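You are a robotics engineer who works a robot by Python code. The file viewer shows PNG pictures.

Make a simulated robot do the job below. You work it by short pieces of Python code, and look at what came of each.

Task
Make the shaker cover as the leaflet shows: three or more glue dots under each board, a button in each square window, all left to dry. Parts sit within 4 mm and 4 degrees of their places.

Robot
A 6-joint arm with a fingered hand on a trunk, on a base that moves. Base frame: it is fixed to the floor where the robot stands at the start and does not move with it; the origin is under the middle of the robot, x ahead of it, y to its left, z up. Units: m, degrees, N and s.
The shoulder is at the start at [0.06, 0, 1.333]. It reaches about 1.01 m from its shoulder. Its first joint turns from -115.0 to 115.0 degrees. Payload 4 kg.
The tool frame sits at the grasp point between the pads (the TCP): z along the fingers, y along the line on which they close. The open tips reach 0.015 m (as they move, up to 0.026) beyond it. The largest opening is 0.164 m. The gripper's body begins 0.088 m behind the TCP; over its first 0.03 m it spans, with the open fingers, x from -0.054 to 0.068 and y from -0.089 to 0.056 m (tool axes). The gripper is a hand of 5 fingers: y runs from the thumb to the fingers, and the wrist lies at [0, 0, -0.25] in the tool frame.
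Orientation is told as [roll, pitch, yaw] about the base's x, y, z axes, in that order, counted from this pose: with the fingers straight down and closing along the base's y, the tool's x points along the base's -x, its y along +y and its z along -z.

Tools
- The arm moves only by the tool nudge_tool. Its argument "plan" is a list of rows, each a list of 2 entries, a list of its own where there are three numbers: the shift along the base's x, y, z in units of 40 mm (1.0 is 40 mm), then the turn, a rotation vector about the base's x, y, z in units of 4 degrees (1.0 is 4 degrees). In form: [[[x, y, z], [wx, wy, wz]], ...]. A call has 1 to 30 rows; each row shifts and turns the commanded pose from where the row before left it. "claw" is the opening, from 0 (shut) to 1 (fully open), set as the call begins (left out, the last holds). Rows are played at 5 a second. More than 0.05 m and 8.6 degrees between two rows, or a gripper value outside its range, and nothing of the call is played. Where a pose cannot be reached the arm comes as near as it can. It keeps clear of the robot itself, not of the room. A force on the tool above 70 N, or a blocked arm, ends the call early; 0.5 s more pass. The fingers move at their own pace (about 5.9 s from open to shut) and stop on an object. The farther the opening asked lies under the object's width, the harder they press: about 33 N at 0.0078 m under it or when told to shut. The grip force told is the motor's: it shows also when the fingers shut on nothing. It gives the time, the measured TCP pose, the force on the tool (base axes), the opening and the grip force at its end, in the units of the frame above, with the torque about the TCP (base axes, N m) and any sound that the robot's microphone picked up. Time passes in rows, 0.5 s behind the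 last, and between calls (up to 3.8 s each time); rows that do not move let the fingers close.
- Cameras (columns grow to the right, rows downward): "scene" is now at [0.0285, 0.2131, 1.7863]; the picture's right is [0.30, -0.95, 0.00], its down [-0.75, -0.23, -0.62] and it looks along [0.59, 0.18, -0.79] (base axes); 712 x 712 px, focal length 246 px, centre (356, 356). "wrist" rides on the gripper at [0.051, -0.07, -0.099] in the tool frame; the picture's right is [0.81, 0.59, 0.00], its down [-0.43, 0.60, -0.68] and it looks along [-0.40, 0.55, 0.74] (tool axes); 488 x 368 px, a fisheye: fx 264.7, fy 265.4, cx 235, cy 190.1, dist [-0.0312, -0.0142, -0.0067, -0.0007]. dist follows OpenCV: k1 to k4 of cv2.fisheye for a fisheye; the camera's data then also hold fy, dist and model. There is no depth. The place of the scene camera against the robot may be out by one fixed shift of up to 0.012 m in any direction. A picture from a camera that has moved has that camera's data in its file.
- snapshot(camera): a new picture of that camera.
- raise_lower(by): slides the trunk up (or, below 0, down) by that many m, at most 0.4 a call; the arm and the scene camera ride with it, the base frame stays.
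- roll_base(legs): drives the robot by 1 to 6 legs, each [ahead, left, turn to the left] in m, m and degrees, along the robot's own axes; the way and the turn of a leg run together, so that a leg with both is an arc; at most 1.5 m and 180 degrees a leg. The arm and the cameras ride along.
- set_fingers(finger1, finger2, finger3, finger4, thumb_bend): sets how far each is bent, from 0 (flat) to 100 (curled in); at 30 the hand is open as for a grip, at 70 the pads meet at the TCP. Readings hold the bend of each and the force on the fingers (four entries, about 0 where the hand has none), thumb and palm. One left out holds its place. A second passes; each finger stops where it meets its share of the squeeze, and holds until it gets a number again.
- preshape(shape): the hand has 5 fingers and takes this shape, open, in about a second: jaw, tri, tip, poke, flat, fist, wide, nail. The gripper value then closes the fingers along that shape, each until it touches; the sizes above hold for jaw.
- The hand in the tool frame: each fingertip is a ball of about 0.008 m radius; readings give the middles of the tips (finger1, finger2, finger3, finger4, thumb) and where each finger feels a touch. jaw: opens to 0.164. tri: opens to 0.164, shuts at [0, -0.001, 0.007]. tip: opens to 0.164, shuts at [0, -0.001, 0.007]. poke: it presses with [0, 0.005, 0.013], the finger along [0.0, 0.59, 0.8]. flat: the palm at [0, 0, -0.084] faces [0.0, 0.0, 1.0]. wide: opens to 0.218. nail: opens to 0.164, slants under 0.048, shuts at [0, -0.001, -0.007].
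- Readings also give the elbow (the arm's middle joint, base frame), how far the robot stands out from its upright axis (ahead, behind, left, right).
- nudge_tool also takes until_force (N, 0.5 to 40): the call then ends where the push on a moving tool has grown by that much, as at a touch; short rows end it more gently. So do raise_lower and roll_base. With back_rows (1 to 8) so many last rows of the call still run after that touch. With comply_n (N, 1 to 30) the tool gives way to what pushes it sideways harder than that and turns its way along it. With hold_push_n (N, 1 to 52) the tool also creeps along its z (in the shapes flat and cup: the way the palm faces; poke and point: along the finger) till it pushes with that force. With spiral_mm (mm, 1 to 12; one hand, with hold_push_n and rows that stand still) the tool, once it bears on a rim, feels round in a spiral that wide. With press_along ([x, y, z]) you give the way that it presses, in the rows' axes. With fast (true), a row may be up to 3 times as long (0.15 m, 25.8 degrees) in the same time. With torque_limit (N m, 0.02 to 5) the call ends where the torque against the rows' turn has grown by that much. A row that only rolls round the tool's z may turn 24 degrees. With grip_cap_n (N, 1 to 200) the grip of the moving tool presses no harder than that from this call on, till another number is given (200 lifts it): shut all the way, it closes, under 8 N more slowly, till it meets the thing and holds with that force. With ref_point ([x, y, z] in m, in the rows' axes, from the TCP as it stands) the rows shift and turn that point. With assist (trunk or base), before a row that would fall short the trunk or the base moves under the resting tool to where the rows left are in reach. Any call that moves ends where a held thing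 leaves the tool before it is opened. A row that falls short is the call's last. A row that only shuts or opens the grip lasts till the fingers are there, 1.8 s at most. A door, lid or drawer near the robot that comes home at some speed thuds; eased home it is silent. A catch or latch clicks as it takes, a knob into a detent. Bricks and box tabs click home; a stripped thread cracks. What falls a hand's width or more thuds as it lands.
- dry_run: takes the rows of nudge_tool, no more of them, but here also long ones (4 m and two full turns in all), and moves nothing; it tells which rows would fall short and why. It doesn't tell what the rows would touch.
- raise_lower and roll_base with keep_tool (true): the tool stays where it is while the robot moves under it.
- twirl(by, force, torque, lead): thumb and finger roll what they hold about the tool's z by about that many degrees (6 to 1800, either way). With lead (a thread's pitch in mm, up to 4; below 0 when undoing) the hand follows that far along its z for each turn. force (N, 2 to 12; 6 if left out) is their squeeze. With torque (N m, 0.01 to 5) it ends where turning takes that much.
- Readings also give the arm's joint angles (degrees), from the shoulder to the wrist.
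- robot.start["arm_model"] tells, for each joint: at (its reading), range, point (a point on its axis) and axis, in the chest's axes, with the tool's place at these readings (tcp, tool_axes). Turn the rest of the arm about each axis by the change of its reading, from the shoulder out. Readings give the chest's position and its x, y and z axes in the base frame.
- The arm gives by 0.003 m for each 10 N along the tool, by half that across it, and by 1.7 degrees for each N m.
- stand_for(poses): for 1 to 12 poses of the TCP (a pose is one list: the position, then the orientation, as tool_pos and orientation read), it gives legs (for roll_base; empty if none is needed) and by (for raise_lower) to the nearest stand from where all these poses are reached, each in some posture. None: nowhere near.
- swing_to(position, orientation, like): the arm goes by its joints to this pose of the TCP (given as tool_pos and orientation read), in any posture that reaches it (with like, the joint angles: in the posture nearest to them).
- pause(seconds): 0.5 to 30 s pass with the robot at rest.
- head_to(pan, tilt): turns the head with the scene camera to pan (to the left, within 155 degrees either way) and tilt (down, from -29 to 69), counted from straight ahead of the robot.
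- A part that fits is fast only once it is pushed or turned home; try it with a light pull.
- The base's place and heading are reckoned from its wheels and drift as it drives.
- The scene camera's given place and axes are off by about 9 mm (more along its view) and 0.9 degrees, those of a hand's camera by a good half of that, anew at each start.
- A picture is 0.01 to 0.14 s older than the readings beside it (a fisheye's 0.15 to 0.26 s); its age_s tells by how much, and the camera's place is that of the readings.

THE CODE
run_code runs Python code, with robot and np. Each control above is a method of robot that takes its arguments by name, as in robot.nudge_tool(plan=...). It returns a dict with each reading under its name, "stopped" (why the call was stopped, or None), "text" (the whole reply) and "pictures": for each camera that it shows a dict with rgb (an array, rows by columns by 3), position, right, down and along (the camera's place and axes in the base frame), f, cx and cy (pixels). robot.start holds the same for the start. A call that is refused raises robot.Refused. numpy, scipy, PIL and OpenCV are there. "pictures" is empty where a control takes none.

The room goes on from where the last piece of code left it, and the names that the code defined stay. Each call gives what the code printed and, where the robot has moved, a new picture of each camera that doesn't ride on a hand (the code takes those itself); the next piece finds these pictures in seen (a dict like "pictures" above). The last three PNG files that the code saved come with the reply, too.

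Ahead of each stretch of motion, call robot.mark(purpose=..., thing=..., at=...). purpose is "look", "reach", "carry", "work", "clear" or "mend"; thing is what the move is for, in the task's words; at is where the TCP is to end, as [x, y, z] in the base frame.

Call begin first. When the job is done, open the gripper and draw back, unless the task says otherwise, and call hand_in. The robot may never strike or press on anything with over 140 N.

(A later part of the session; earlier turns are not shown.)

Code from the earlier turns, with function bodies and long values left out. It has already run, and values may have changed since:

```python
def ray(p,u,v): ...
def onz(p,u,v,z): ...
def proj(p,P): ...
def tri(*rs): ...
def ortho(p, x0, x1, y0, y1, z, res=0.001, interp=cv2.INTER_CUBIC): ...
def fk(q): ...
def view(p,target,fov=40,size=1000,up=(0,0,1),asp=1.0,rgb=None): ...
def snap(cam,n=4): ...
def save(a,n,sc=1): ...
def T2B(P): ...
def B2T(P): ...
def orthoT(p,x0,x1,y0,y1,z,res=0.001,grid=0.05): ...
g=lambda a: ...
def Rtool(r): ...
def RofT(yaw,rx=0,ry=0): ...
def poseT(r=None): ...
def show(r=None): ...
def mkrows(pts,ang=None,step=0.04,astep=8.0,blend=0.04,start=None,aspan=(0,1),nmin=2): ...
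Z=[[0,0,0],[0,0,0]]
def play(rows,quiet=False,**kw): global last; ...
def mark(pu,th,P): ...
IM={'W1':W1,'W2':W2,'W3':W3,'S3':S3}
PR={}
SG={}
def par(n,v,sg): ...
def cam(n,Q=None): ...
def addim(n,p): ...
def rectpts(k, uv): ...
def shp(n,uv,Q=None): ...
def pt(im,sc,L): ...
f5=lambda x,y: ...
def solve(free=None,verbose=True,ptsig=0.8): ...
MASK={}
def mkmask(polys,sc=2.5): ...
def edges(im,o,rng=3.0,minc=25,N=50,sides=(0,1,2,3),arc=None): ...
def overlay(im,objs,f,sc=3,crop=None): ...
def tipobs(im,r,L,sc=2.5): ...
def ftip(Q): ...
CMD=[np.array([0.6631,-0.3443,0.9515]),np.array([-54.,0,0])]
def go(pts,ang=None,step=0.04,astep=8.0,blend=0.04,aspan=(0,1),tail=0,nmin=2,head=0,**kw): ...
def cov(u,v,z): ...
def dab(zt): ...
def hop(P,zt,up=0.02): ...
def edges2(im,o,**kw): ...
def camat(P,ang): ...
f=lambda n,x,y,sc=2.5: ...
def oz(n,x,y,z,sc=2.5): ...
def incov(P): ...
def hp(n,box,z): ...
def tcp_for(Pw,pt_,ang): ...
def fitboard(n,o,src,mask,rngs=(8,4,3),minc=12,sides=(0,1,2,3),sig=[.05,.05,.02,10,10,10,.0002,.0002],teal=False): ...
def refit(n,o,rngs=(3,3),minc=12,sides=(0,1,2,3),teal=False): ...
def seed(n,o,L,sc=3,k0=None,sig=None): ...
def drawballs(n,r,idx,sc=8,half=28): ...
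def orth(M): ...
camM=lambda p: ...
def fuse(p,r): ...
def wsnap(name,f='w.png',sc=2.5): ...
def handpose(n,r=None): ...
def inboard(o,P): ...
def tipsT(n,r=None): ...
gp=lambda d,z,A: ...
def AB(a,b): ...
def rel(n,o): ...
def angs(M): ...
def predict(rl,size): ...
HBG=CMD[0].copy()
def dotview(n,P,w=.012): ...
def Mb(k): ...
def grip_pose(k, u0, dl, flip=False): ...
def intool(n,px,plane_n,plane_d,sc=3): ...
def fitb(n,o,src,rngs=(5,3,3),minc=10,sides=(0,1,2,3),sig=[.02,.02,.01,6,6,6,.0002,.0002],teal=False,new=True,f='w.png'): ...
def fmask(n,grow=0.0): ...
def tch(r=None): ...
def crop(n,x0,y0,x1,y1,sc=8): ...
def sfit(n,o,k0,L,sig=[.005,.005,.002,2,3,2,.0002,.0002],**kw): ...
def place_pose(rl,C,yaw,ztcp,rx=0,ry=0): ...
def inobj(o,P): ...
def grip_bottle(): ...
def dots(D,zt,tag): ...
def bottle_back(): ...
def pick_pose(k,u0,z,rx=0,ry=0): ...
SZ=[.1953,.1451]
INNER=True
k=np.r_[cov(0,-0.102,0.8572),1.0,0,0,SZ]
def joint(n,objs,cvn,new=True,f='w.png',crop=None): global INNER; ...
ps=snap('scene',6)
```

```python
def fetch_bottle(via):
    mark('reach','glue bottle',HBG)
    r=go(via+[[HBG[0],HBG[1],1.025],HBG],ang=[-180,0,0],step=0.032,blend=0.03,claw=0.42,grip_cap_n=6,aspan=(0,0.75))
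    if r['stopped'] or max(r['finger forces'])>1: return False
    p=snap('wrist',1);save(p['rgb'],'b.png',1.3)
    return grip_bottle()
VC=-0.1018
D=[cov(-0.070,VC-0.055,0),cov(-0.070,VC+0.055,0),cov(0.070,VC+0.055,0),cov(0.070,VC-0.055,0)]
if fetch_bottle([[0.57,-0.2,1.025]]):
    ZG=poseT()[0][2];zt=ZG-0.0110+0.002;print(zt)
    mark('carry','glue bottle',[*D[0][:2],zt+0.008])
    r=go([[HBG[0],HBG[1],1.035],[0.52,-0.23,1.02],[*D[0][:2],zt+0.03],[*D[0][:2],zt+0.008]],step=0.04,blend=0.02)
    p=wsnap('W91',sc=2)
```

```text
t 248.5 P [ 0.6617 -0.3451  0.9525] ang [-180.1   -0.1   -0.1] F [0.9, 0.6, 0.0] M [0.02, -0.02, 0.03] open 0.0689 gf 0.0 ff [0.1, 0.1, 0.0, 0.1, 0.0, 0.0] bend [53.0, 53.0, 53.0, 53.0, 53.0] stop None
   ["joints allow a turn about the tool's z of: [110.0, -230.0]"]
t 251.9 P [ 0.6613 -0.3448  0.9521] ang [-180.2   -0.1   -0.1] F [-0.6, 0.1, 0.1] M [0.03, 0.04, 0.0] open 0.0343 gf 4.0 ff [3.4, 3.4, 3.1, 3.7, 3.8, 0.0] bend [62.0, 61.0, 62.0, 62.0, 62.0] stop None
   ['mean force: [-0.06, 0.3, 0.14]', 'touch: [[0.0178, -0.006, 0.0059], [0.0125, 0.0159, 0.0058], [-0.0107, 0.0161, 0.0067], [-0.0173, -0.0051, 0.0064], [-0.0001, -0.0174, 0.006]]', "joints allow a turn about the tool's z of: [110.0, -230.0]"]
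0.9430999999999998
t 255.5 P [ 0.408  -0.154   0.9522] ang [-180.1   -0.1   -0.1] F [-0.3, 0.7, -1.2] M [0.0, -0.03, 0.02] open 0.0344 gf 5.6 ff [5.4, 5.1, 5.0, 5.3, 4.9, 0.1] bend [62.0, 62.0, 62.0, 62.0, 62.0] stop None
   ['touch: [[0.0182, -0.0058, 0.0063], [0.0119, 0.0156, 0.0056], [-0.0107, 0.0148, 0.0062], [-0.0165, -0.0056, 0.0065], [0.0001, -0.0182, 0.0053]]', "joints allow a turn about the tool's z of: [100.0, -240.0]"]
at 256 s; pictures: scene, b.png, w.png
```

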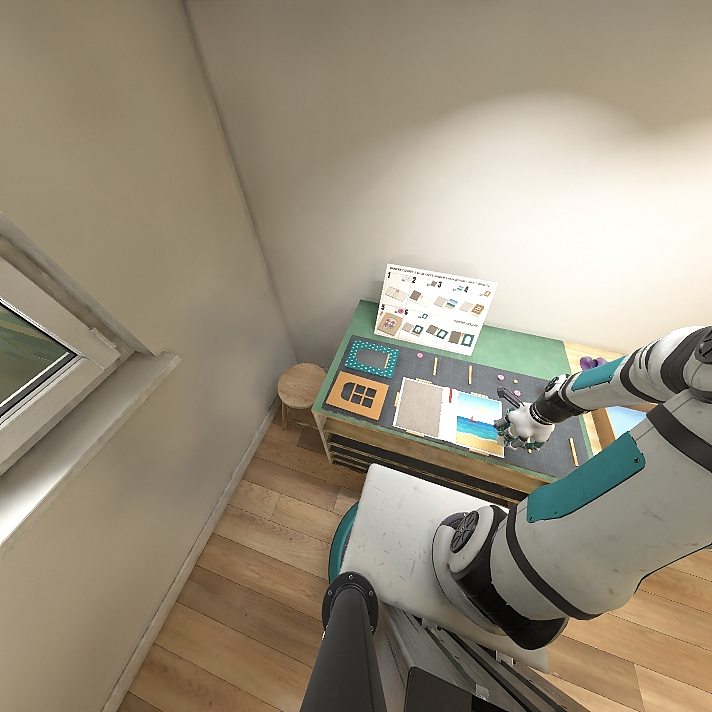

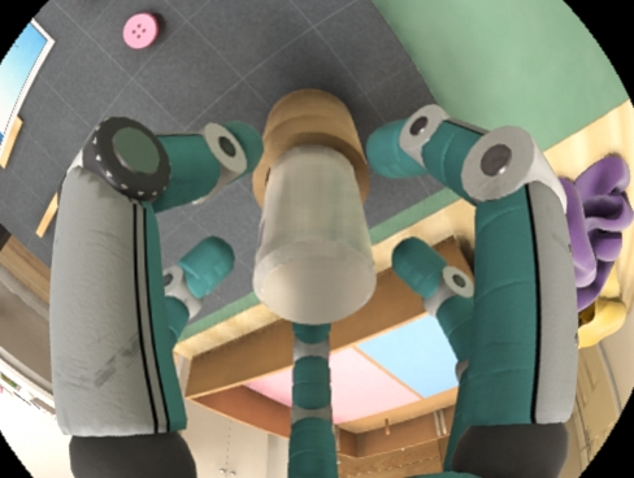

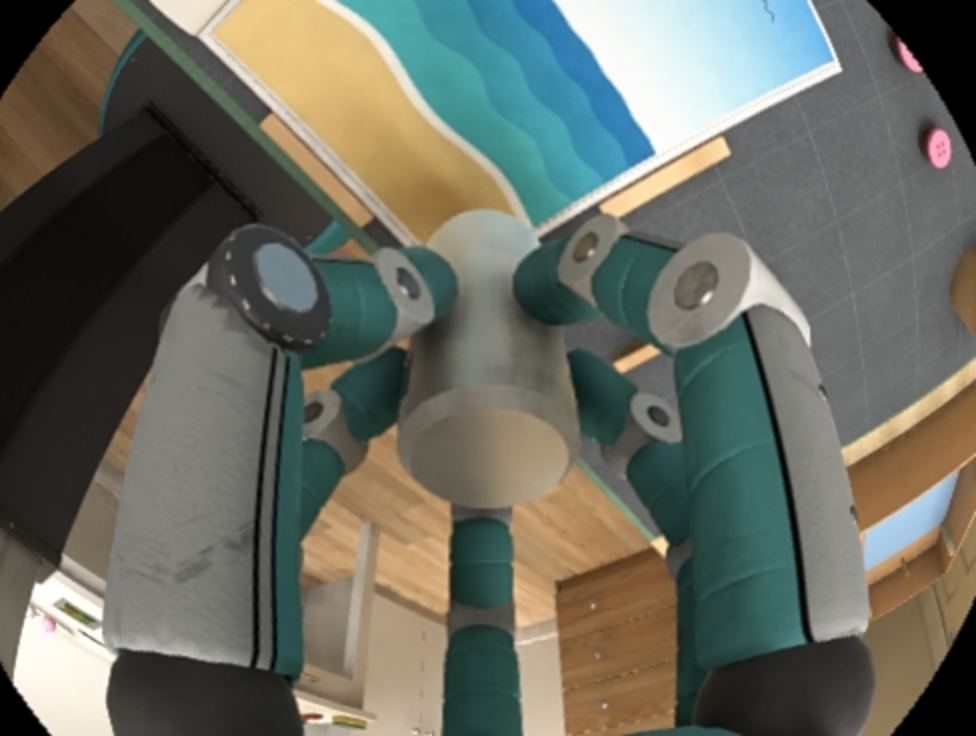

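```python
E=np.array([incov(oz('W78',*q,0.8555,3)) for q in [(223,60),(541,126),(474,347)]])-np.array([[-.06,-.062],[.06,-.062],[.06,-.142]]);print(E.round(4))
if np.abs(E).max()<0.006:
    N=dots(D,zt,'o')
    save(np.vstack([np.hstack([IM[n]['rgb'] for n in N[:2]]),np.hstack([IM[n]['rgb'] for n in N[2:]])]),'w.png',1.7)
```

```text
[[0.0029 0.0013]
 [0.0006 0.0015]
 [0.0023 0.0004]]
dab [ 0.406 -0.156] 0.9444 257.2 [-0.3, -0.6, -0.8] True
dab [ 0.404 -0.046] 0.9438 260.6 [0.0, -0.5, -1.3] True
dab [ 0.544 -0.044] 0.9434 264.1 [-1.0, -1.2, 0.2] True
dab [ 0.546 -0.154] 0.9443 267.3 [0.3, -0.3, 0.6] True
at 267 s; pictures: scene, w.png
```

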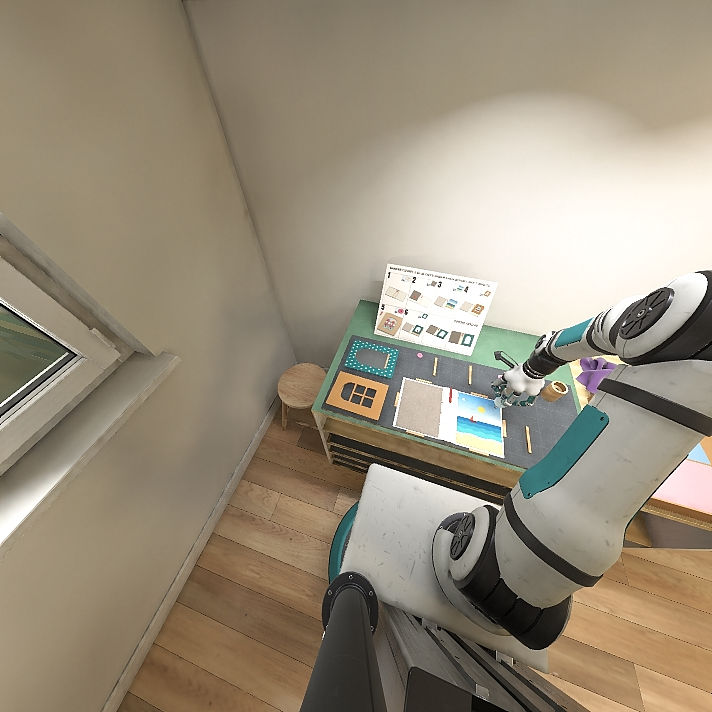

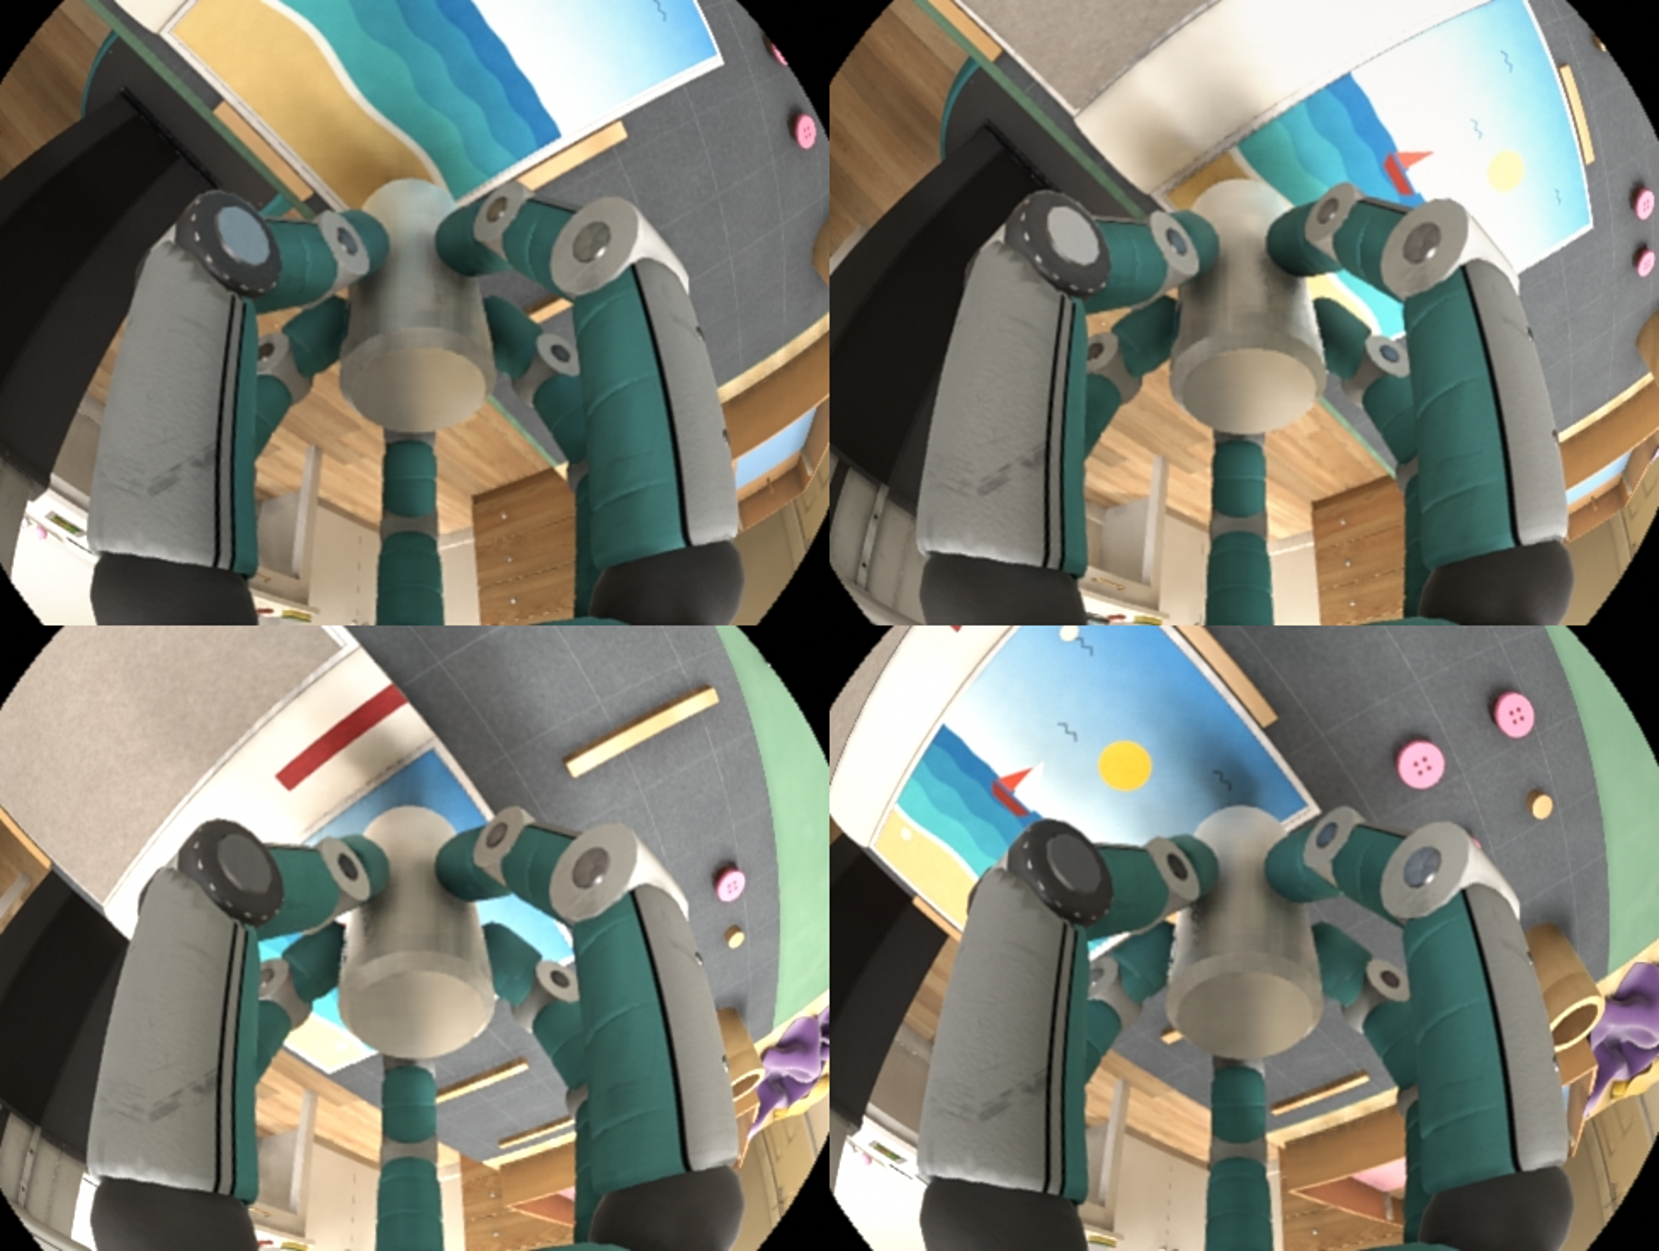

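```python
if bottle_back():
    mark('clear','glue bottle',[HBG[0],HBG[1],1.012])
    r=go([[HBG[0],HBG[1],1.012]],step=0.02,head=1,claw=1.0)
    P,ang=pick_pose(PR['orange'],0.0,0.8665)
    mark('reach','window frame',P)
    last=robot.set_fingers(finger1=3,finger4=3,finger2=27,finger3=27,thumb_bend=30)
    r=go([[0.52,-0.05,1.02],P+[0,-0.01,0.10],P+[0,0,0.035]],ang=ang,step=0.048,blend=0.07,aspan=(0.05,0.85),tail=1,grip_cap_n=10)
    SZ=[.1953,.1451]
    fitb('W92','o1',np.r_[PR['orange'][:6],SZ],rngs=(5,3,2),sig=[.005,.005,.002,2,.3,.3,.0003,.0003],minc=22)
    print(tipsT('W92').round(4))
```

```text
t 273.1 P [ 0.661  -0.3426  0.9528] ang [-180.2   -0.1   -0.1] F [0.4, 0.1, 0.8] M [0.01, -0.01, -0.03] open 0.0342 gf 6.0 ff [5.9, 4.0, 5.5, 4.7, 5.5, 0.1] bend [62.0, 61.0, 62.0, 63.0, 62.0] stop None
   ['touch: [[0.0186, -0.006, 0.0058], [0.0121, 0.0159, 0.0055], [-0.0098, 0.0162, 0.0061], [-0.0168, -0.0052, 0.0058], [-0.0009, -0.018, 0.0066]]', "joints allow a turn about the tool's z of: [110.0, -230.0]"]
t 277.3 P [ 0.6609 -0.3438  1.0115] ang [-180.2   -0.1   -0.1] F [-0.7, -0.1, 0.6] M [0.01, 0.02, -0.02] open 0.1641 gf 0.0 ff [0.0, 0.0, 0.1, 0.1, 0.0, 0.0] bend [30.0, 29.0, 30.0, 30.0, 30.0] stop None
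   ["joints allow a turn about the tool's z of: [110.0, -230.0]"]
t 283.4 P [0.4479 0.3308 0.9033] ang [-91.5   0.1  -0.2] F [0.0, 0.9, 0.1] M [0.0, -0.01, -0.01] open 0.109 gf 0.1 ff [0.0, 0.0, 0.0, 0.0, 0.0, 0.0] bend [9.0, 27.0, 27.0, 9.0, 28.0] stop None
   ["joints allow a turn about the tool's z of: [130.0, -210.0]"]
o1 [ 0.4404  0.328   0.8667 88.67    0.0613 -0.1175  0.1953  0.1451] +- [0.0001 0.0002 0.0002 0.1112 0.1301 0.1883 0.0003 0.0002]
    W92 o1 179 mean 0.01 sd 0.06
[[0.3656 0.2321 0.8664]
 [0.3702 0.4274 0.8666]
 [0.5107 0.2287 0.8667]
 [0.5152 0.424  0.8669]]
tips in board [[0.1132, 0.0273, 0.0474], [0.0578, -0.0843, 0.033], [-0.052, -0.0842, 0.033], [-0.1073, 0.0282, 0.0473], [0.0038, 0.0812, 0.0321]]
[[0.4157 0.4418 0.9141]
 [0.5259 0.3838 0.9   ]
 [0.5233 0.2741 0.8998]
 [0.4096 0.2213 0.9138]
 [0.3592 0.3337 0.8986]]
at 283 s; pictures: scene, b.png, w.png
```

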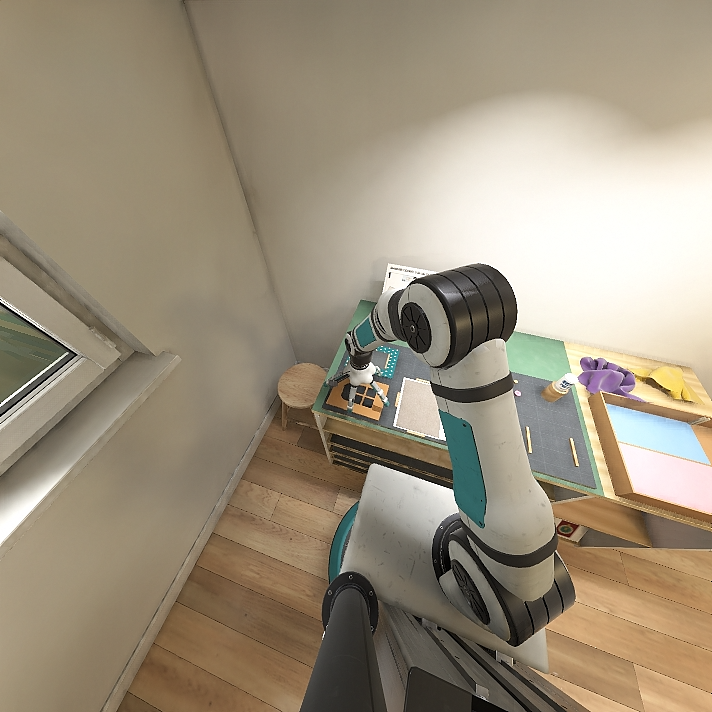

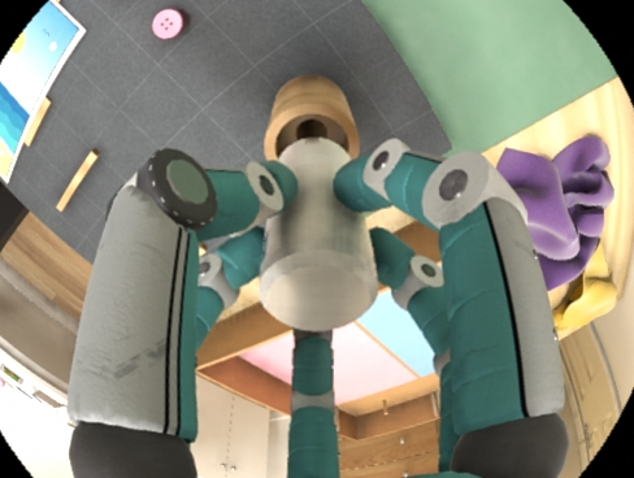

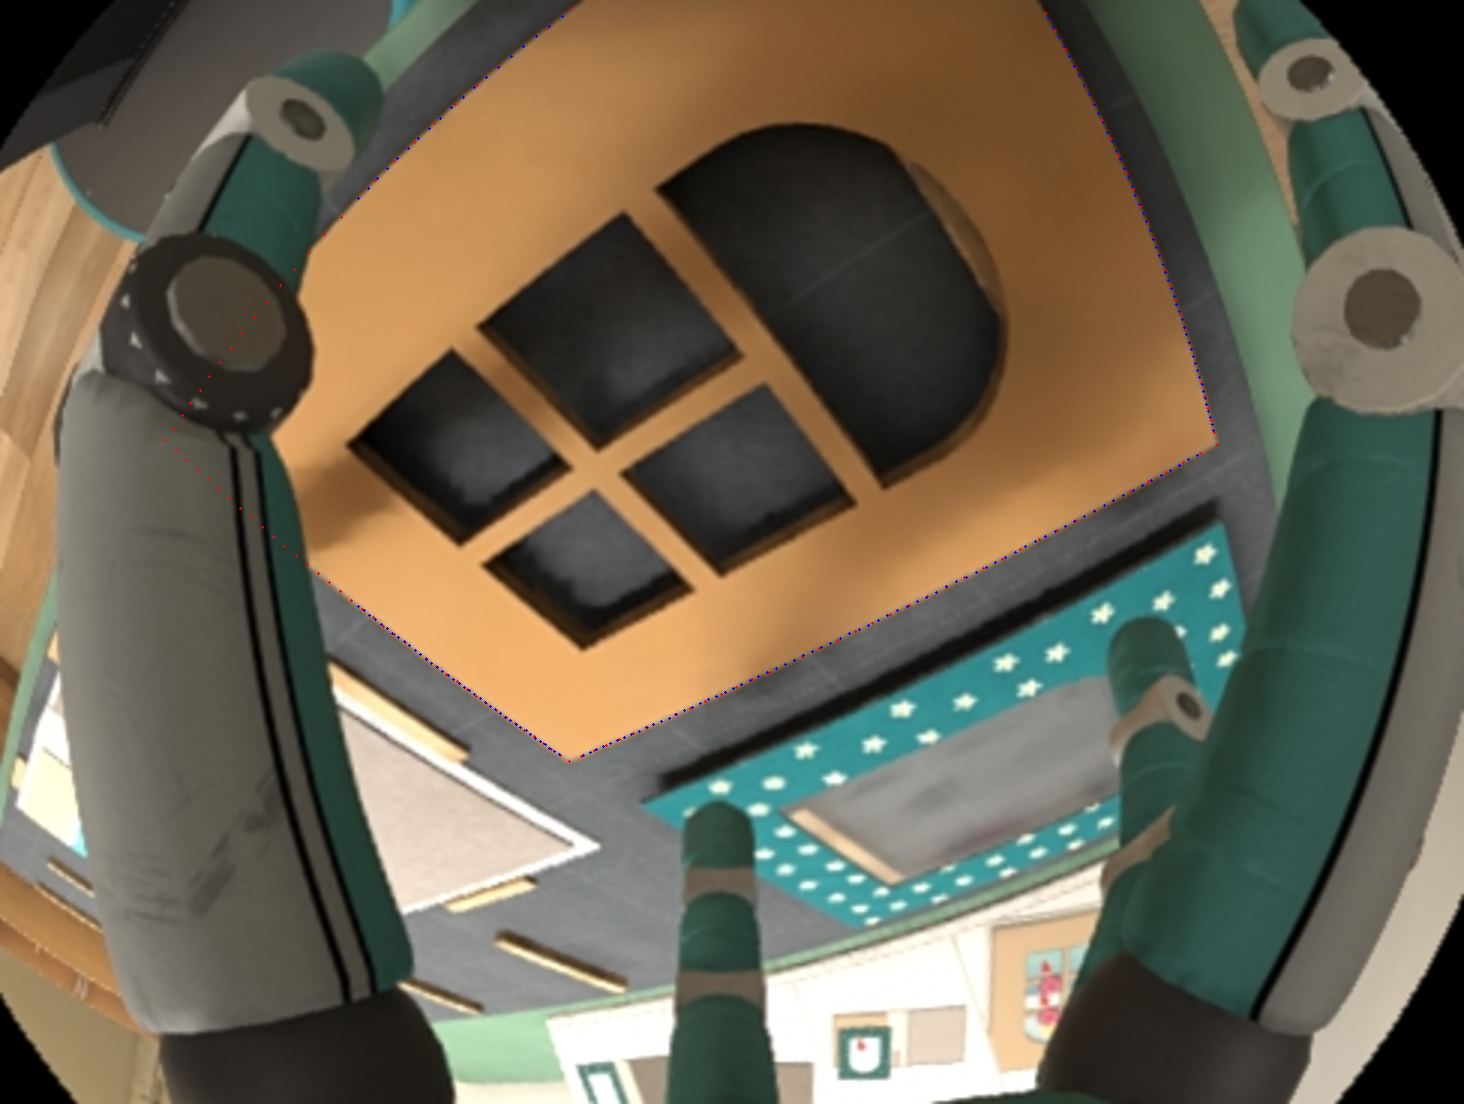

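```python
WC=[]
for Q in [[(625,211),(745,356),(598,452),(476,326)],[(766,381),(858,503),(720,578),(620,473)],[(452,348),(573,467),(460,547),(345,444)],[(594,490),(695,590),(583,651),(481,565)]]:
    c=inboard('o1',np.array([oz('W92',*q,PR['o1'][2],3) for q in Q]))[:,:2];WC.append(c.mean(0));print(c.mean(0).round(4),np.ptp(c,axis=0).round(4))
P=CMD[0]+[-0.0007,-0.002,0];P[2]=0.8662
r=go([P],step=0.012);tch()
if not r['stopped'] and max(r['finger forces'])<0.6:
    last=robot.set_fingers(thumb_bend=34.7,finger2=31.8,finger3=31.8);show();tch()
fitb('W93','o2',PR['o1'],rngs=(4,2,2),sig=[.003,.003,.001,1,.5,.5,.0002,.0002],minc=22)
print(tipsT('W93').round(4))
```

```text
[-0.0008  0.0211] [0.0356 0.0356]
[-0.0007 -0.0209] [0.036  0.0356]
[-0.0428  0.0212] [0.0353 0.0356]
[-0.043  -0.0209] [0.0351 0.0354]
t 284.9 P [0.4467 0.3264 0.8651] ang [-91.5  -0.   -0.1] F [1.0, -0.4, -0.8] M [0.01, 0.02, 0.0] open 0.109 gf 0.2 ff [0.0, 0.0, 0.1, 0.0, 0.4, 0.0] bend [9.0, 27.0, 27.0, 9.0, 28.0] stop None
   ['touch: [-, -, -, -, [0.0006, -0.0898, 0.0126]]', "joints allow a turn about the tool's z of: [130.0, -210.0]"]
touch-tip [None, None, None, None, [0.0003, 0.0001, 0.0068]]
tips [[0.1099, -0.0363, -0.0092], [0.0549, 0.0754, 0.0051], [-0.0549, 0.0757, 0.0049], [-0.1106, -0.0365, -0.0096], [0.0003, -0.0899, 0.0058]]
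t 286.2 P [0.4469 0.3263 0.8653] ang [-91.6  -0.   -0.2] F [0.1, 1.4, -0.1] M [-0.03, -0.06, 0.0] open 0.111 gf 0.4 ff [0.0, 0.1, 0.7, 0.0, 0.0, 0.0] bend [9.0, 30.0, 30.0, 9.0, 29.0] stop None
   ['mean force: [0.37, -0.07, 0.68]', 'touch: [-, -, [-0.052, 0.0703, 0.0098], -, -]']
touch-tip [None, None, [0.0003, -0.0014, 0.0035], None, None]
tips [[0.1099, -0.0363, -0.0092], [0.0529, 0.0724, 0.0053], [-0.0523, 0.0717, 0.0063], [-0.1106, -0.0365, -0.0096], [-0.0002, -0.0954, 0.0039]]
o2 [ 0.4393  0.3299  0.8655 88.5481 -0.0168 -0.0258  0.1953  0.145 ] +- [0.0001 0.0003 0.0002 0.174  0.139  0.2166 0.0002 0.0002]
    W93 o2 98 mean 0.00 sd 0.07
[[0.3643 0.2341 0.8655]
 [0.3692 0.4293 0.8655]
 [0.5093 0.2304 0.8656]
 [0.5142 0.4257 0.8655]]
tips in board [[0.1075, 0.027, 0.0098], [0.0503, -0.0816, -0.0046], [-0.0549, -0.0807, -0.0057], [-0.113, 0.0277, 0.0098], [-0.0024, 0.0863, -0.0037]]
[[0.415  0.438  0.8753]
 [0.5221 0.3781 0.861 ]
 [0.5185 0.273  0.8598]
 [0.4087 0.2176 0.8753]
 [0.3529 0.3296 0.8618]]
at 286 s; pictures: scene, w.png
```

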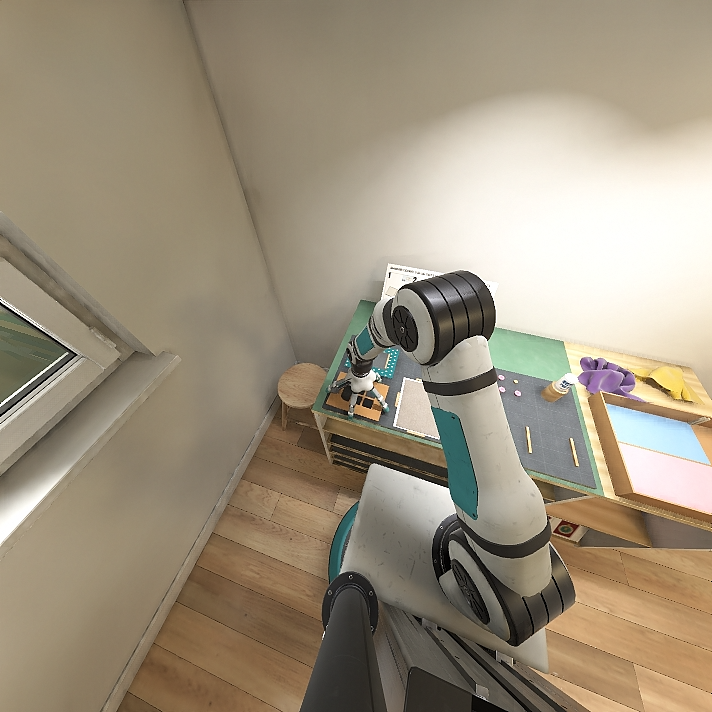

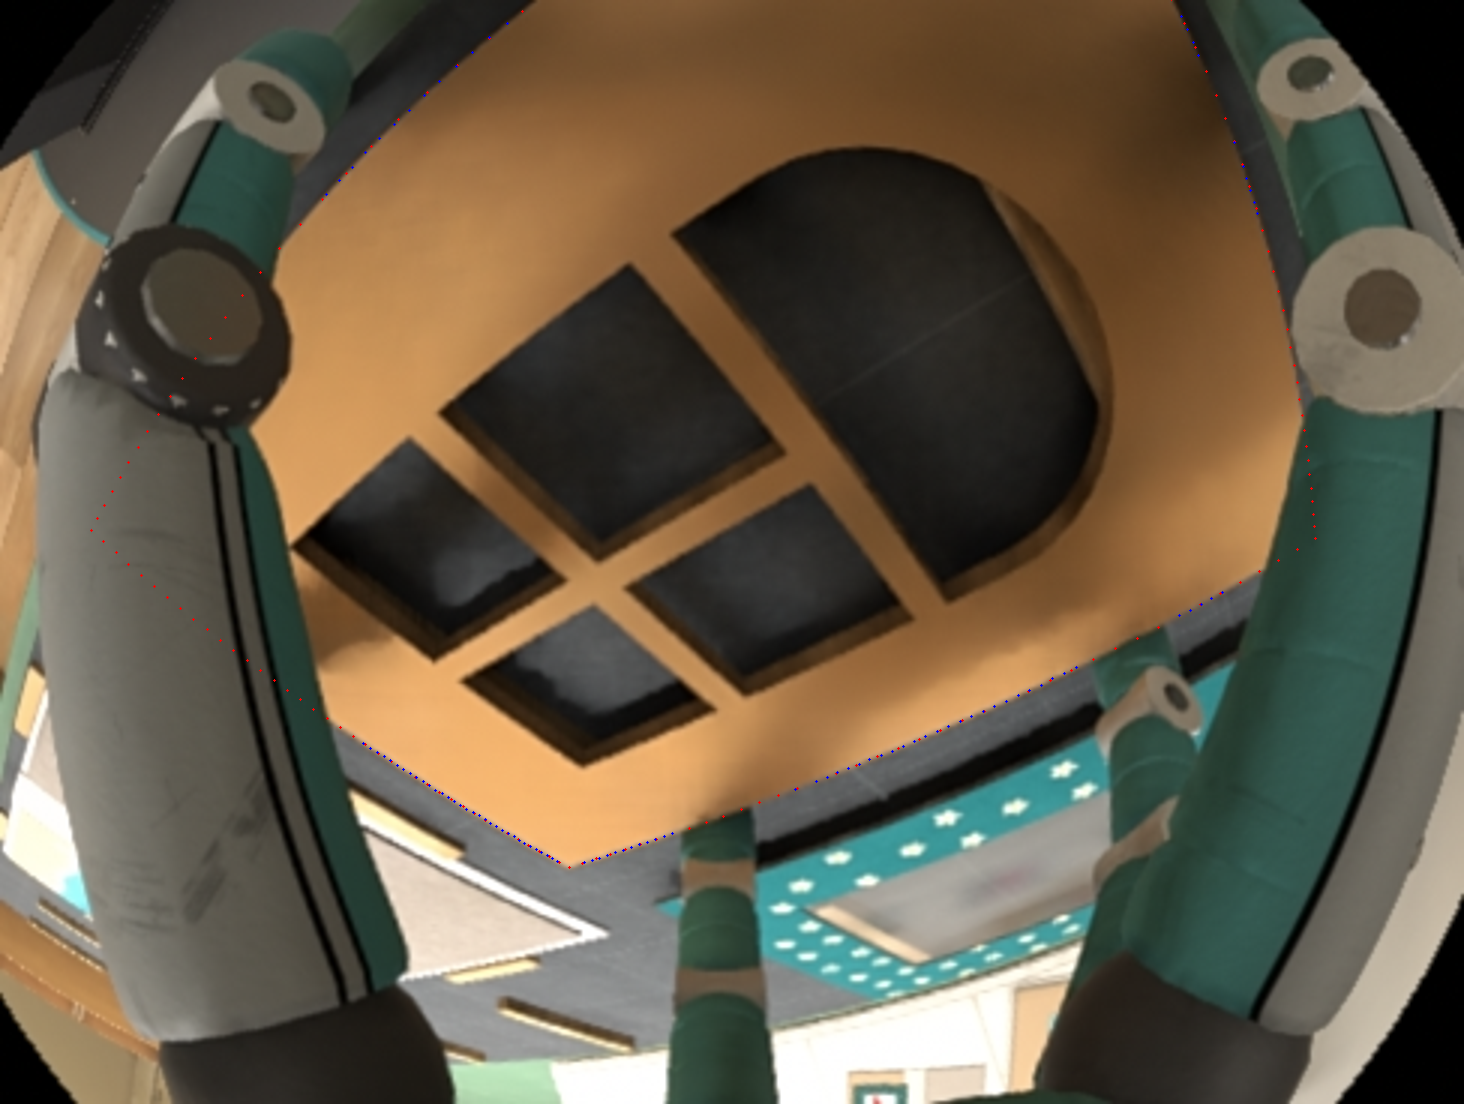

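```python
r=go([CMD[0]+[0,0,0.0015]],nmin=1,tail=4);tch()
fitb('W94','o3',PR['o2'],rngs=(4,2,2),sig=[.003,.003,.001,1,.5,.5,.0002,.0002],minc=22,f=None)
print(tipsT('W94').round(4))
```

```text
t 287.3 P [0.4476 0.3273 0.8682] ang [-91.5  -0.   -0.1] F [0.2, -0.1, 0.4] M [-0.02, 0.02, 0.02] open 0.111 gf 0.0 ff [0.0, 0.0, 0.0, 0.1, 0.0, 0.0] bend [9.0, 31.0, 31.0, 9.0, 30.0] stop None
   ['mean force: [-0.05, 0.34, 0.14]', "joints allow a turn about the tool's z of: [130.0, -210.0]"]
o3 [ 0.4368  0.3303  0.8661 88.1968 -0.0484 -0.0677  0.1953  0.145 ] +- [0.0001 0.0003 0.0002 0.1769 0.1422 0.2302 0.0002 0.0002]
    W94 o3 104 mean -0.00 sd 0.09
[[0.3612 0.2349 0.8661]
 [0.3674 0.4302 0.8659]
 [0.5062 0.2304 0.8662]
 [0.5124 0.4256 0.8661]]
tips in board [[0.1075, 0.0251, 0.0119], [0.0506, -0.0824, -0.0048], [-0.0525, -0.0829, -0.0029], [-0.113, 0.0241, 0.0118], [-0.0029, 0.0836, -0.0015]]
[[0.4151 0.4385 0.8778]
 [0.5208 0.3782 0.8613]
 [0.518  0.2751 0.8633]
 [0.4092 0.2181 0.878 ]
 [0.3532 0.33   0.8645]]
at 287 s; pictures: scene
```

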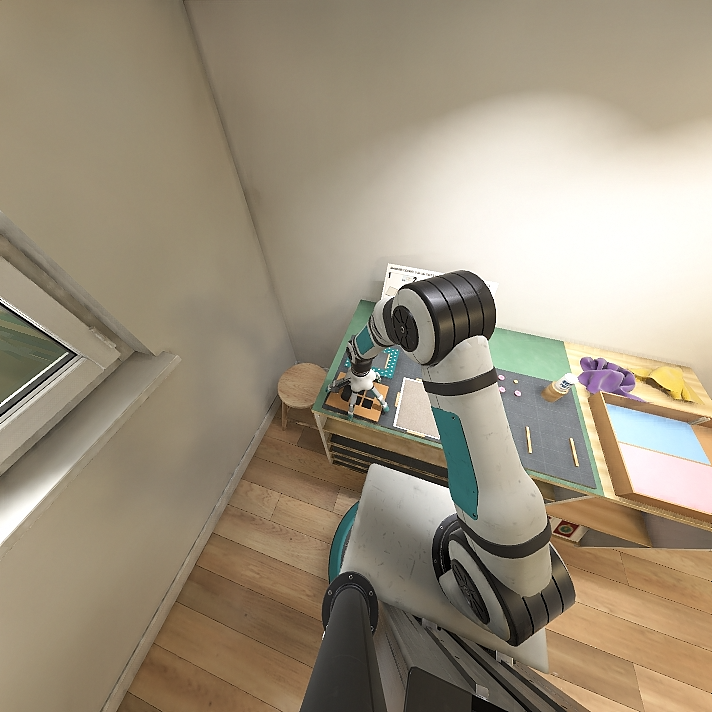

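```python
last=robot.set_fingers(thumb_bend=35);show();tch();print(last['fingertips'])
fitb('W95','o4',PR['o3'],rngs=(5,3,2),sig=[.003,.003,.001,1,.5,.5,.0002,.0002],minc=22)
print(tipsT('W95').round(4))
```

```text
t 288.6 P [0.4476 0.3272 0.8682] ang [-91.5  -0.   -0.1] F [-1.0, -0.6, 0.3] M [0.02, 0.0, 0.02] open 0.1092 gf 0.4 ff [0.0, 0.0, 0.1, 0.0, 0.2, 0.1] bend [9.0, 31.0, 31.0, 9.0, 31.0] stop None
   ['mean force: [0.19, -0.26, -0.12]']
[[0.1099, -0.0363, -0.0092], [0.0523, 0.0709, 0.0074], [-0.0508, 0.0708, 0.0053], [-0.1106, -0.0365, -0.0096], [-0.0006, -0.0922, 0.0051]]
o4 [ 0.4367  0.3302  0.8661 88.2022 -0.0526 -0.0885  0.1953  0.145 ] +- [0.0002 0.0003 0.0002 0.1793 0.1435 0.2412 0.0002 0.0002]
    W95 o4 100 mean -0.00 sd 0.06
[[0.3611 0.2348 0.8661]
 [0.3673 0.4301 0.8659]
 [0.5061 0.2303 0.8663]
 [0.5122 0.4256 0.8661]]
tips in board [[0.1076, 0.025, 0.0119], [0.0506, -0.0825, -0.0048], [-0.0525, -0.083, -0.003], [-0.1129, 0.024, 0.0118], [-0.0032, 0.0803, -0.0026]]
[[0.4151 0.4385 0.8778]
 [0.5208 0.3781 0.8613]
 [0.518  0.2751 0.8633]
 [0.4092 0.2181 0.878 ]
 [0.3564 0.3295 0.8633]]
at 289 s; pictures: scene, w.png
```

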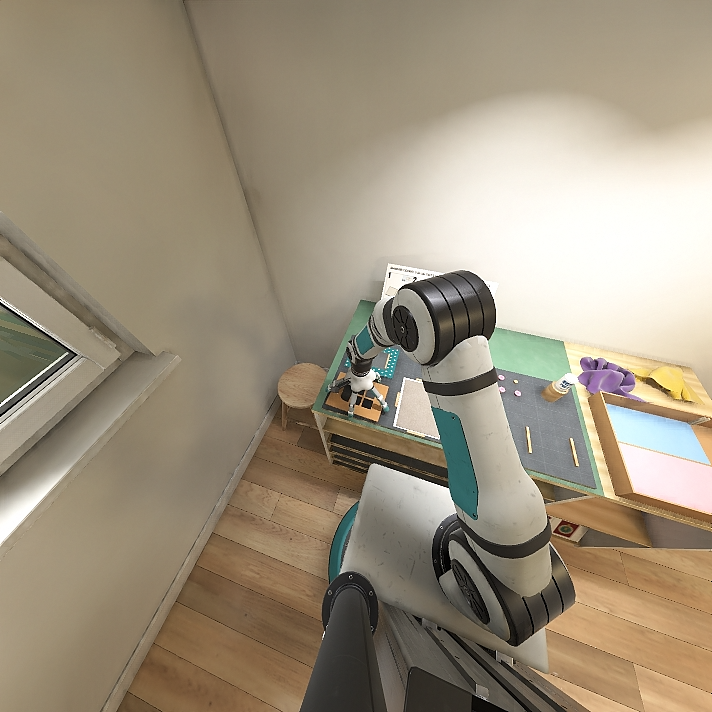

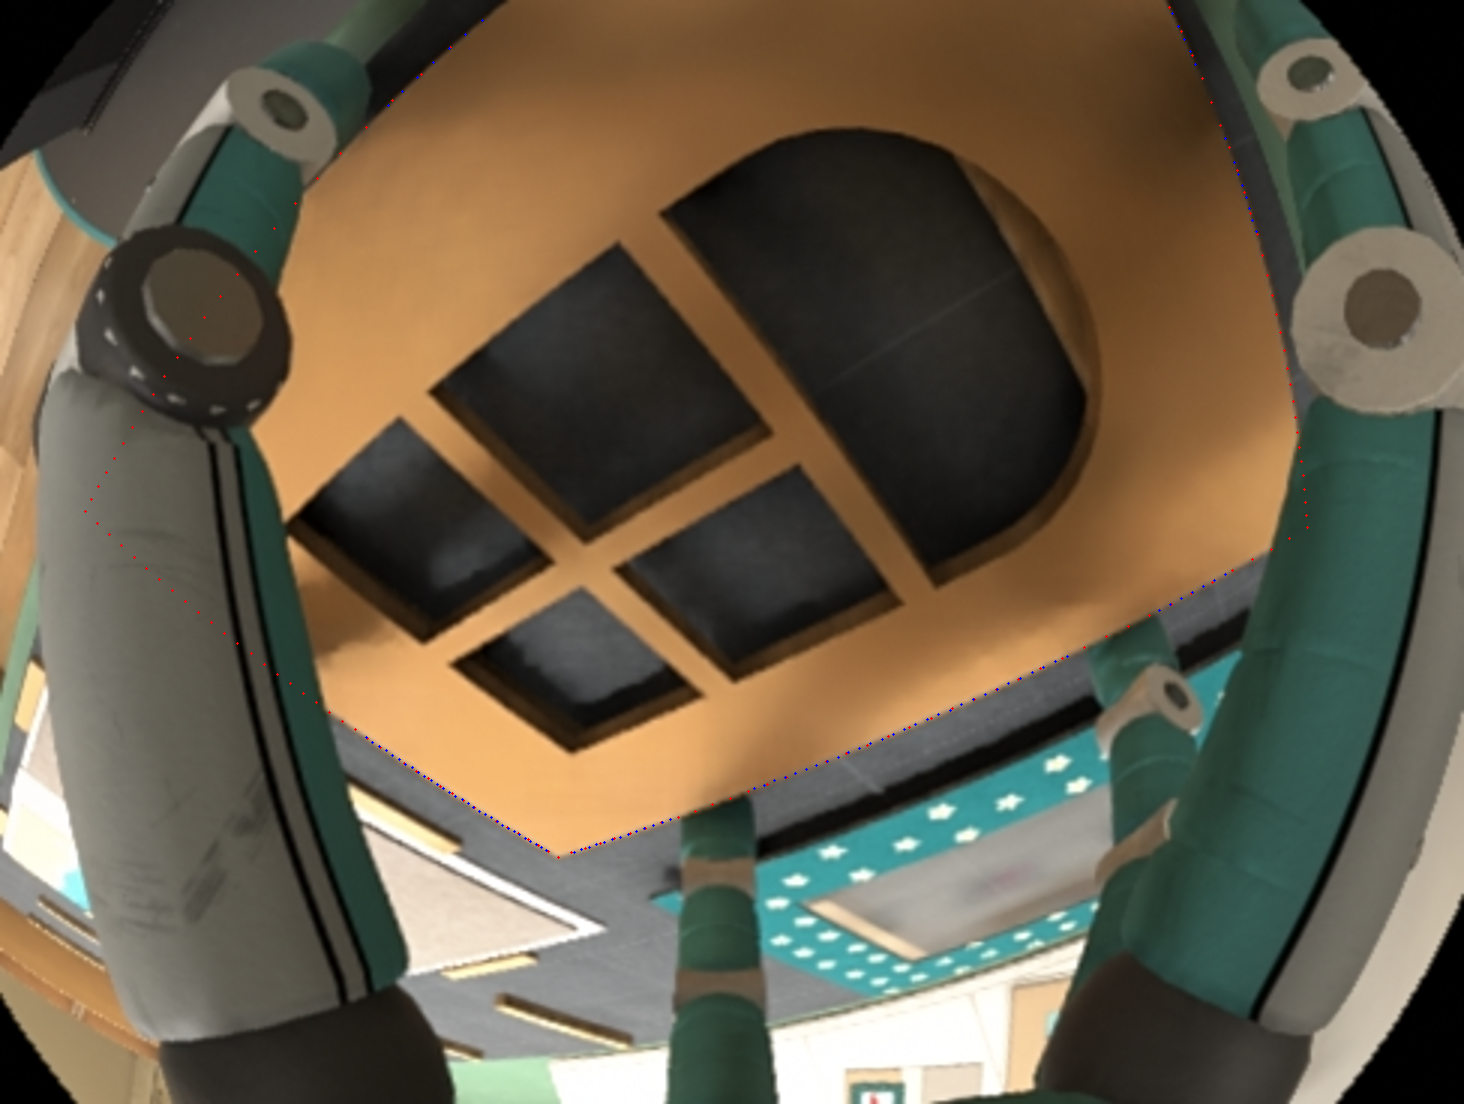

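```python
play([Z]*5);tch();print(last['fingertips'])
k=PR['o4'].copy();k[0]+=0.002
fitb('W96','o5',k,rngs=(5,3,2),sig=[.003,.003,.001,1,.5,.5,.0002,.0002],minc=22,f=None)
```

```text
t 290.1 P [0.4475 0.3272 0.8682] ang [-91.5  -0.   -0.1] F [0.1, -1.1, 0.7] M [-0.01, 0.04, 0.0] open 0.107 gf 2.7 ff [0.0, 1.3, 1.1, 0.0, 2.7, 0.0] bend [9.0, 31.0, 31.0, 9.0, 32.0] stop None
   ['mean force: [-0.23, -0.06, -0.11]', 'touch: [-, [0.0506, 0.0648, 0.0035], [-0.051, 0.0648, 0.0016], -, [-0.0003, -0.0791, 0.0043]]', "joints allow a turn about the tool's z of: [130.0, -210.0]"]
touch-tip [None, [-0.0018, -0.0076, -0.002], [0.0012, -0.0065, -0.0056], None, [-0.0001, 0.0066, -0.0007]]
tips [[0.1099, -0.0363, -0.0092], [0.0524, 0.0724, 0.0055], [-0.0522, 0.0713, 0.0072], [-0.1106, -0.0365, -0.0096], [-0.0002, -0.0857, 0.005]]
[[0.1099, -0.0363, -0.0092], [0.0524, 0.0724, 0.0055], [-0.0522, 0.0713, 0.0072], [-0.1106, -0.0365, -0.0096], [-0.0002, -0.0857, 0.005]]
o5 [ 0.4394  0.33    0.8661 88.3566 -0.0433 -0.0961  0.1953  0.145 ] +- [0.0002 0.0003 0.0002 0.1828 0.1431 0.2477 0.0002 0.0002]
    W96 o5 95 mean 0.00 sd 0.08
[[0.3642 0.2344 0.866 ]
 [0.3698 0.4297 0.8659]
 [0.5091 0.2303 0.8663]
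 [0.5147 0.4255 0.8661]]
tips in board [[0.1077, 0.0275, 0.0119], [0.0505, -0.0813, -0.003], [-0.0541, -0.0805, -0.0049], [-0.1128, 0.0271, 0.0119], [-0.0025, 0.0766, -0.0025]]
at 290 s; pictures: scene
```

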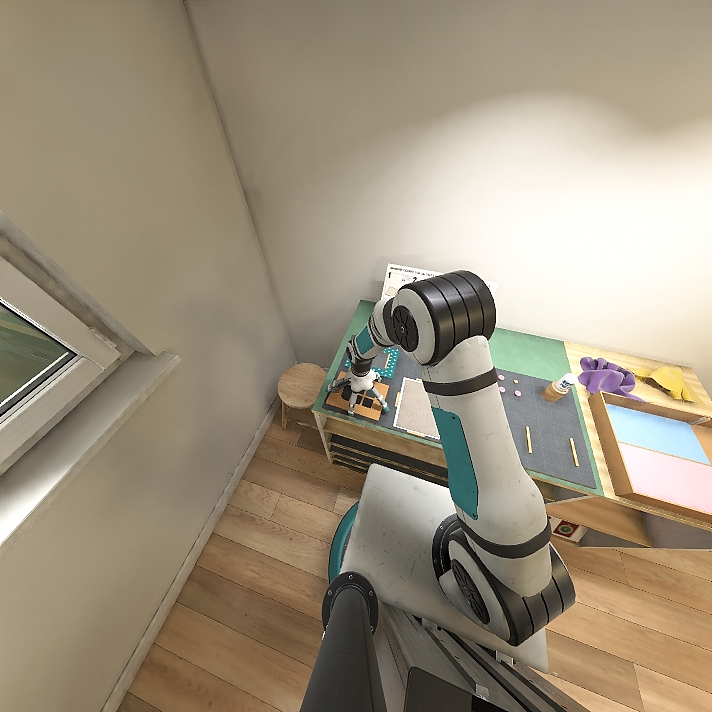

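```python
RL0=rel('W96','o5')
mark('carry','window frame',cov(0,-0.11,0.872))
r=go([CMD[0]+[0,0,0.02]],step=0.010,tail=1);tch()
if r['stopped']: CMD[:]=list(poseT())
fitb('W97','o6',predict(RL0,SZ),rngs=(6,4,2),sig=[.003,.003,.003,1,1.5,1.5,.0002,.0002],minc=22)
RL=rel('W97','o6');print(RL0[0].round(4),RL[0].round(4),angs(RL[1]@np.diag([1,-1,-1])).round(2))
```

```text
t 291.0 P [0.4478 0.3282 0.8877] ang [-91.5   0.1  -0.2] F [-0.4, 0.0, -1.2] M [-0.03, -0.03, -0.03] open 0.1071 gf 4.8 ff [0.0, 2.8, 2.1, 0.0, 4.9, 0.0] bend [9.0, 31.0, 31.0, 9.0, 32.0] stop None
   ['touch: [-, [0.0517, 0.0648, 0.0039], [-0.0524, 0.0646, 0.0042], -, [0.0002, -0.0798, 0.0045]]', "joints allow a turn about the tool's z of: [130.0, -210.0]"]
touch-tip [None, [-0.0016, -0.0061, -0.0029], [-0.0004, -0.0069, -0.0021], None, [-0.0001, 0.0057, -0.001]]
tips [[0.1099, -0.0363, -0.0092], [0.0533, 0.0709, 0.0068], [-0.052, 0.0715, 0.0063], [-0.1106, -0.0365, -0.0096], [0.0003, -0.0855, 0.0055]]
o6 [ 0.4404  0.3301  0.8862 88.6474 -0.2998  0.1034  0.1953  0.1451] +- [0.0002 0.0004 0.0003 0.2038 0.1642 0.3367 0.0002 0.0002]
    W97 o6 92 mean -0.00 sd 0.14
[[0.3656 0.2342 0.8868]
 [0.3702 0.4295 0.8858]
 [0.5106 0.2308 0.8866]
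 [0.5153 0.4261 0.8855]]
tips in board [[0.1082, 0.0278, 0.0128], [0.0515, -0.0793, -0.0033], [-0.0538, -0.0797, -0.0036], [-0.1122, 0.0285, 0.0115], [-0.0011, 0.0772, -0.0029]]
[ 0.003  -0.0083  0.0015] [ 0.0025 -0.0075  0.0019] [-0.13  0.21 -0.43]
at 291 s; pictures: scene, w.png
```

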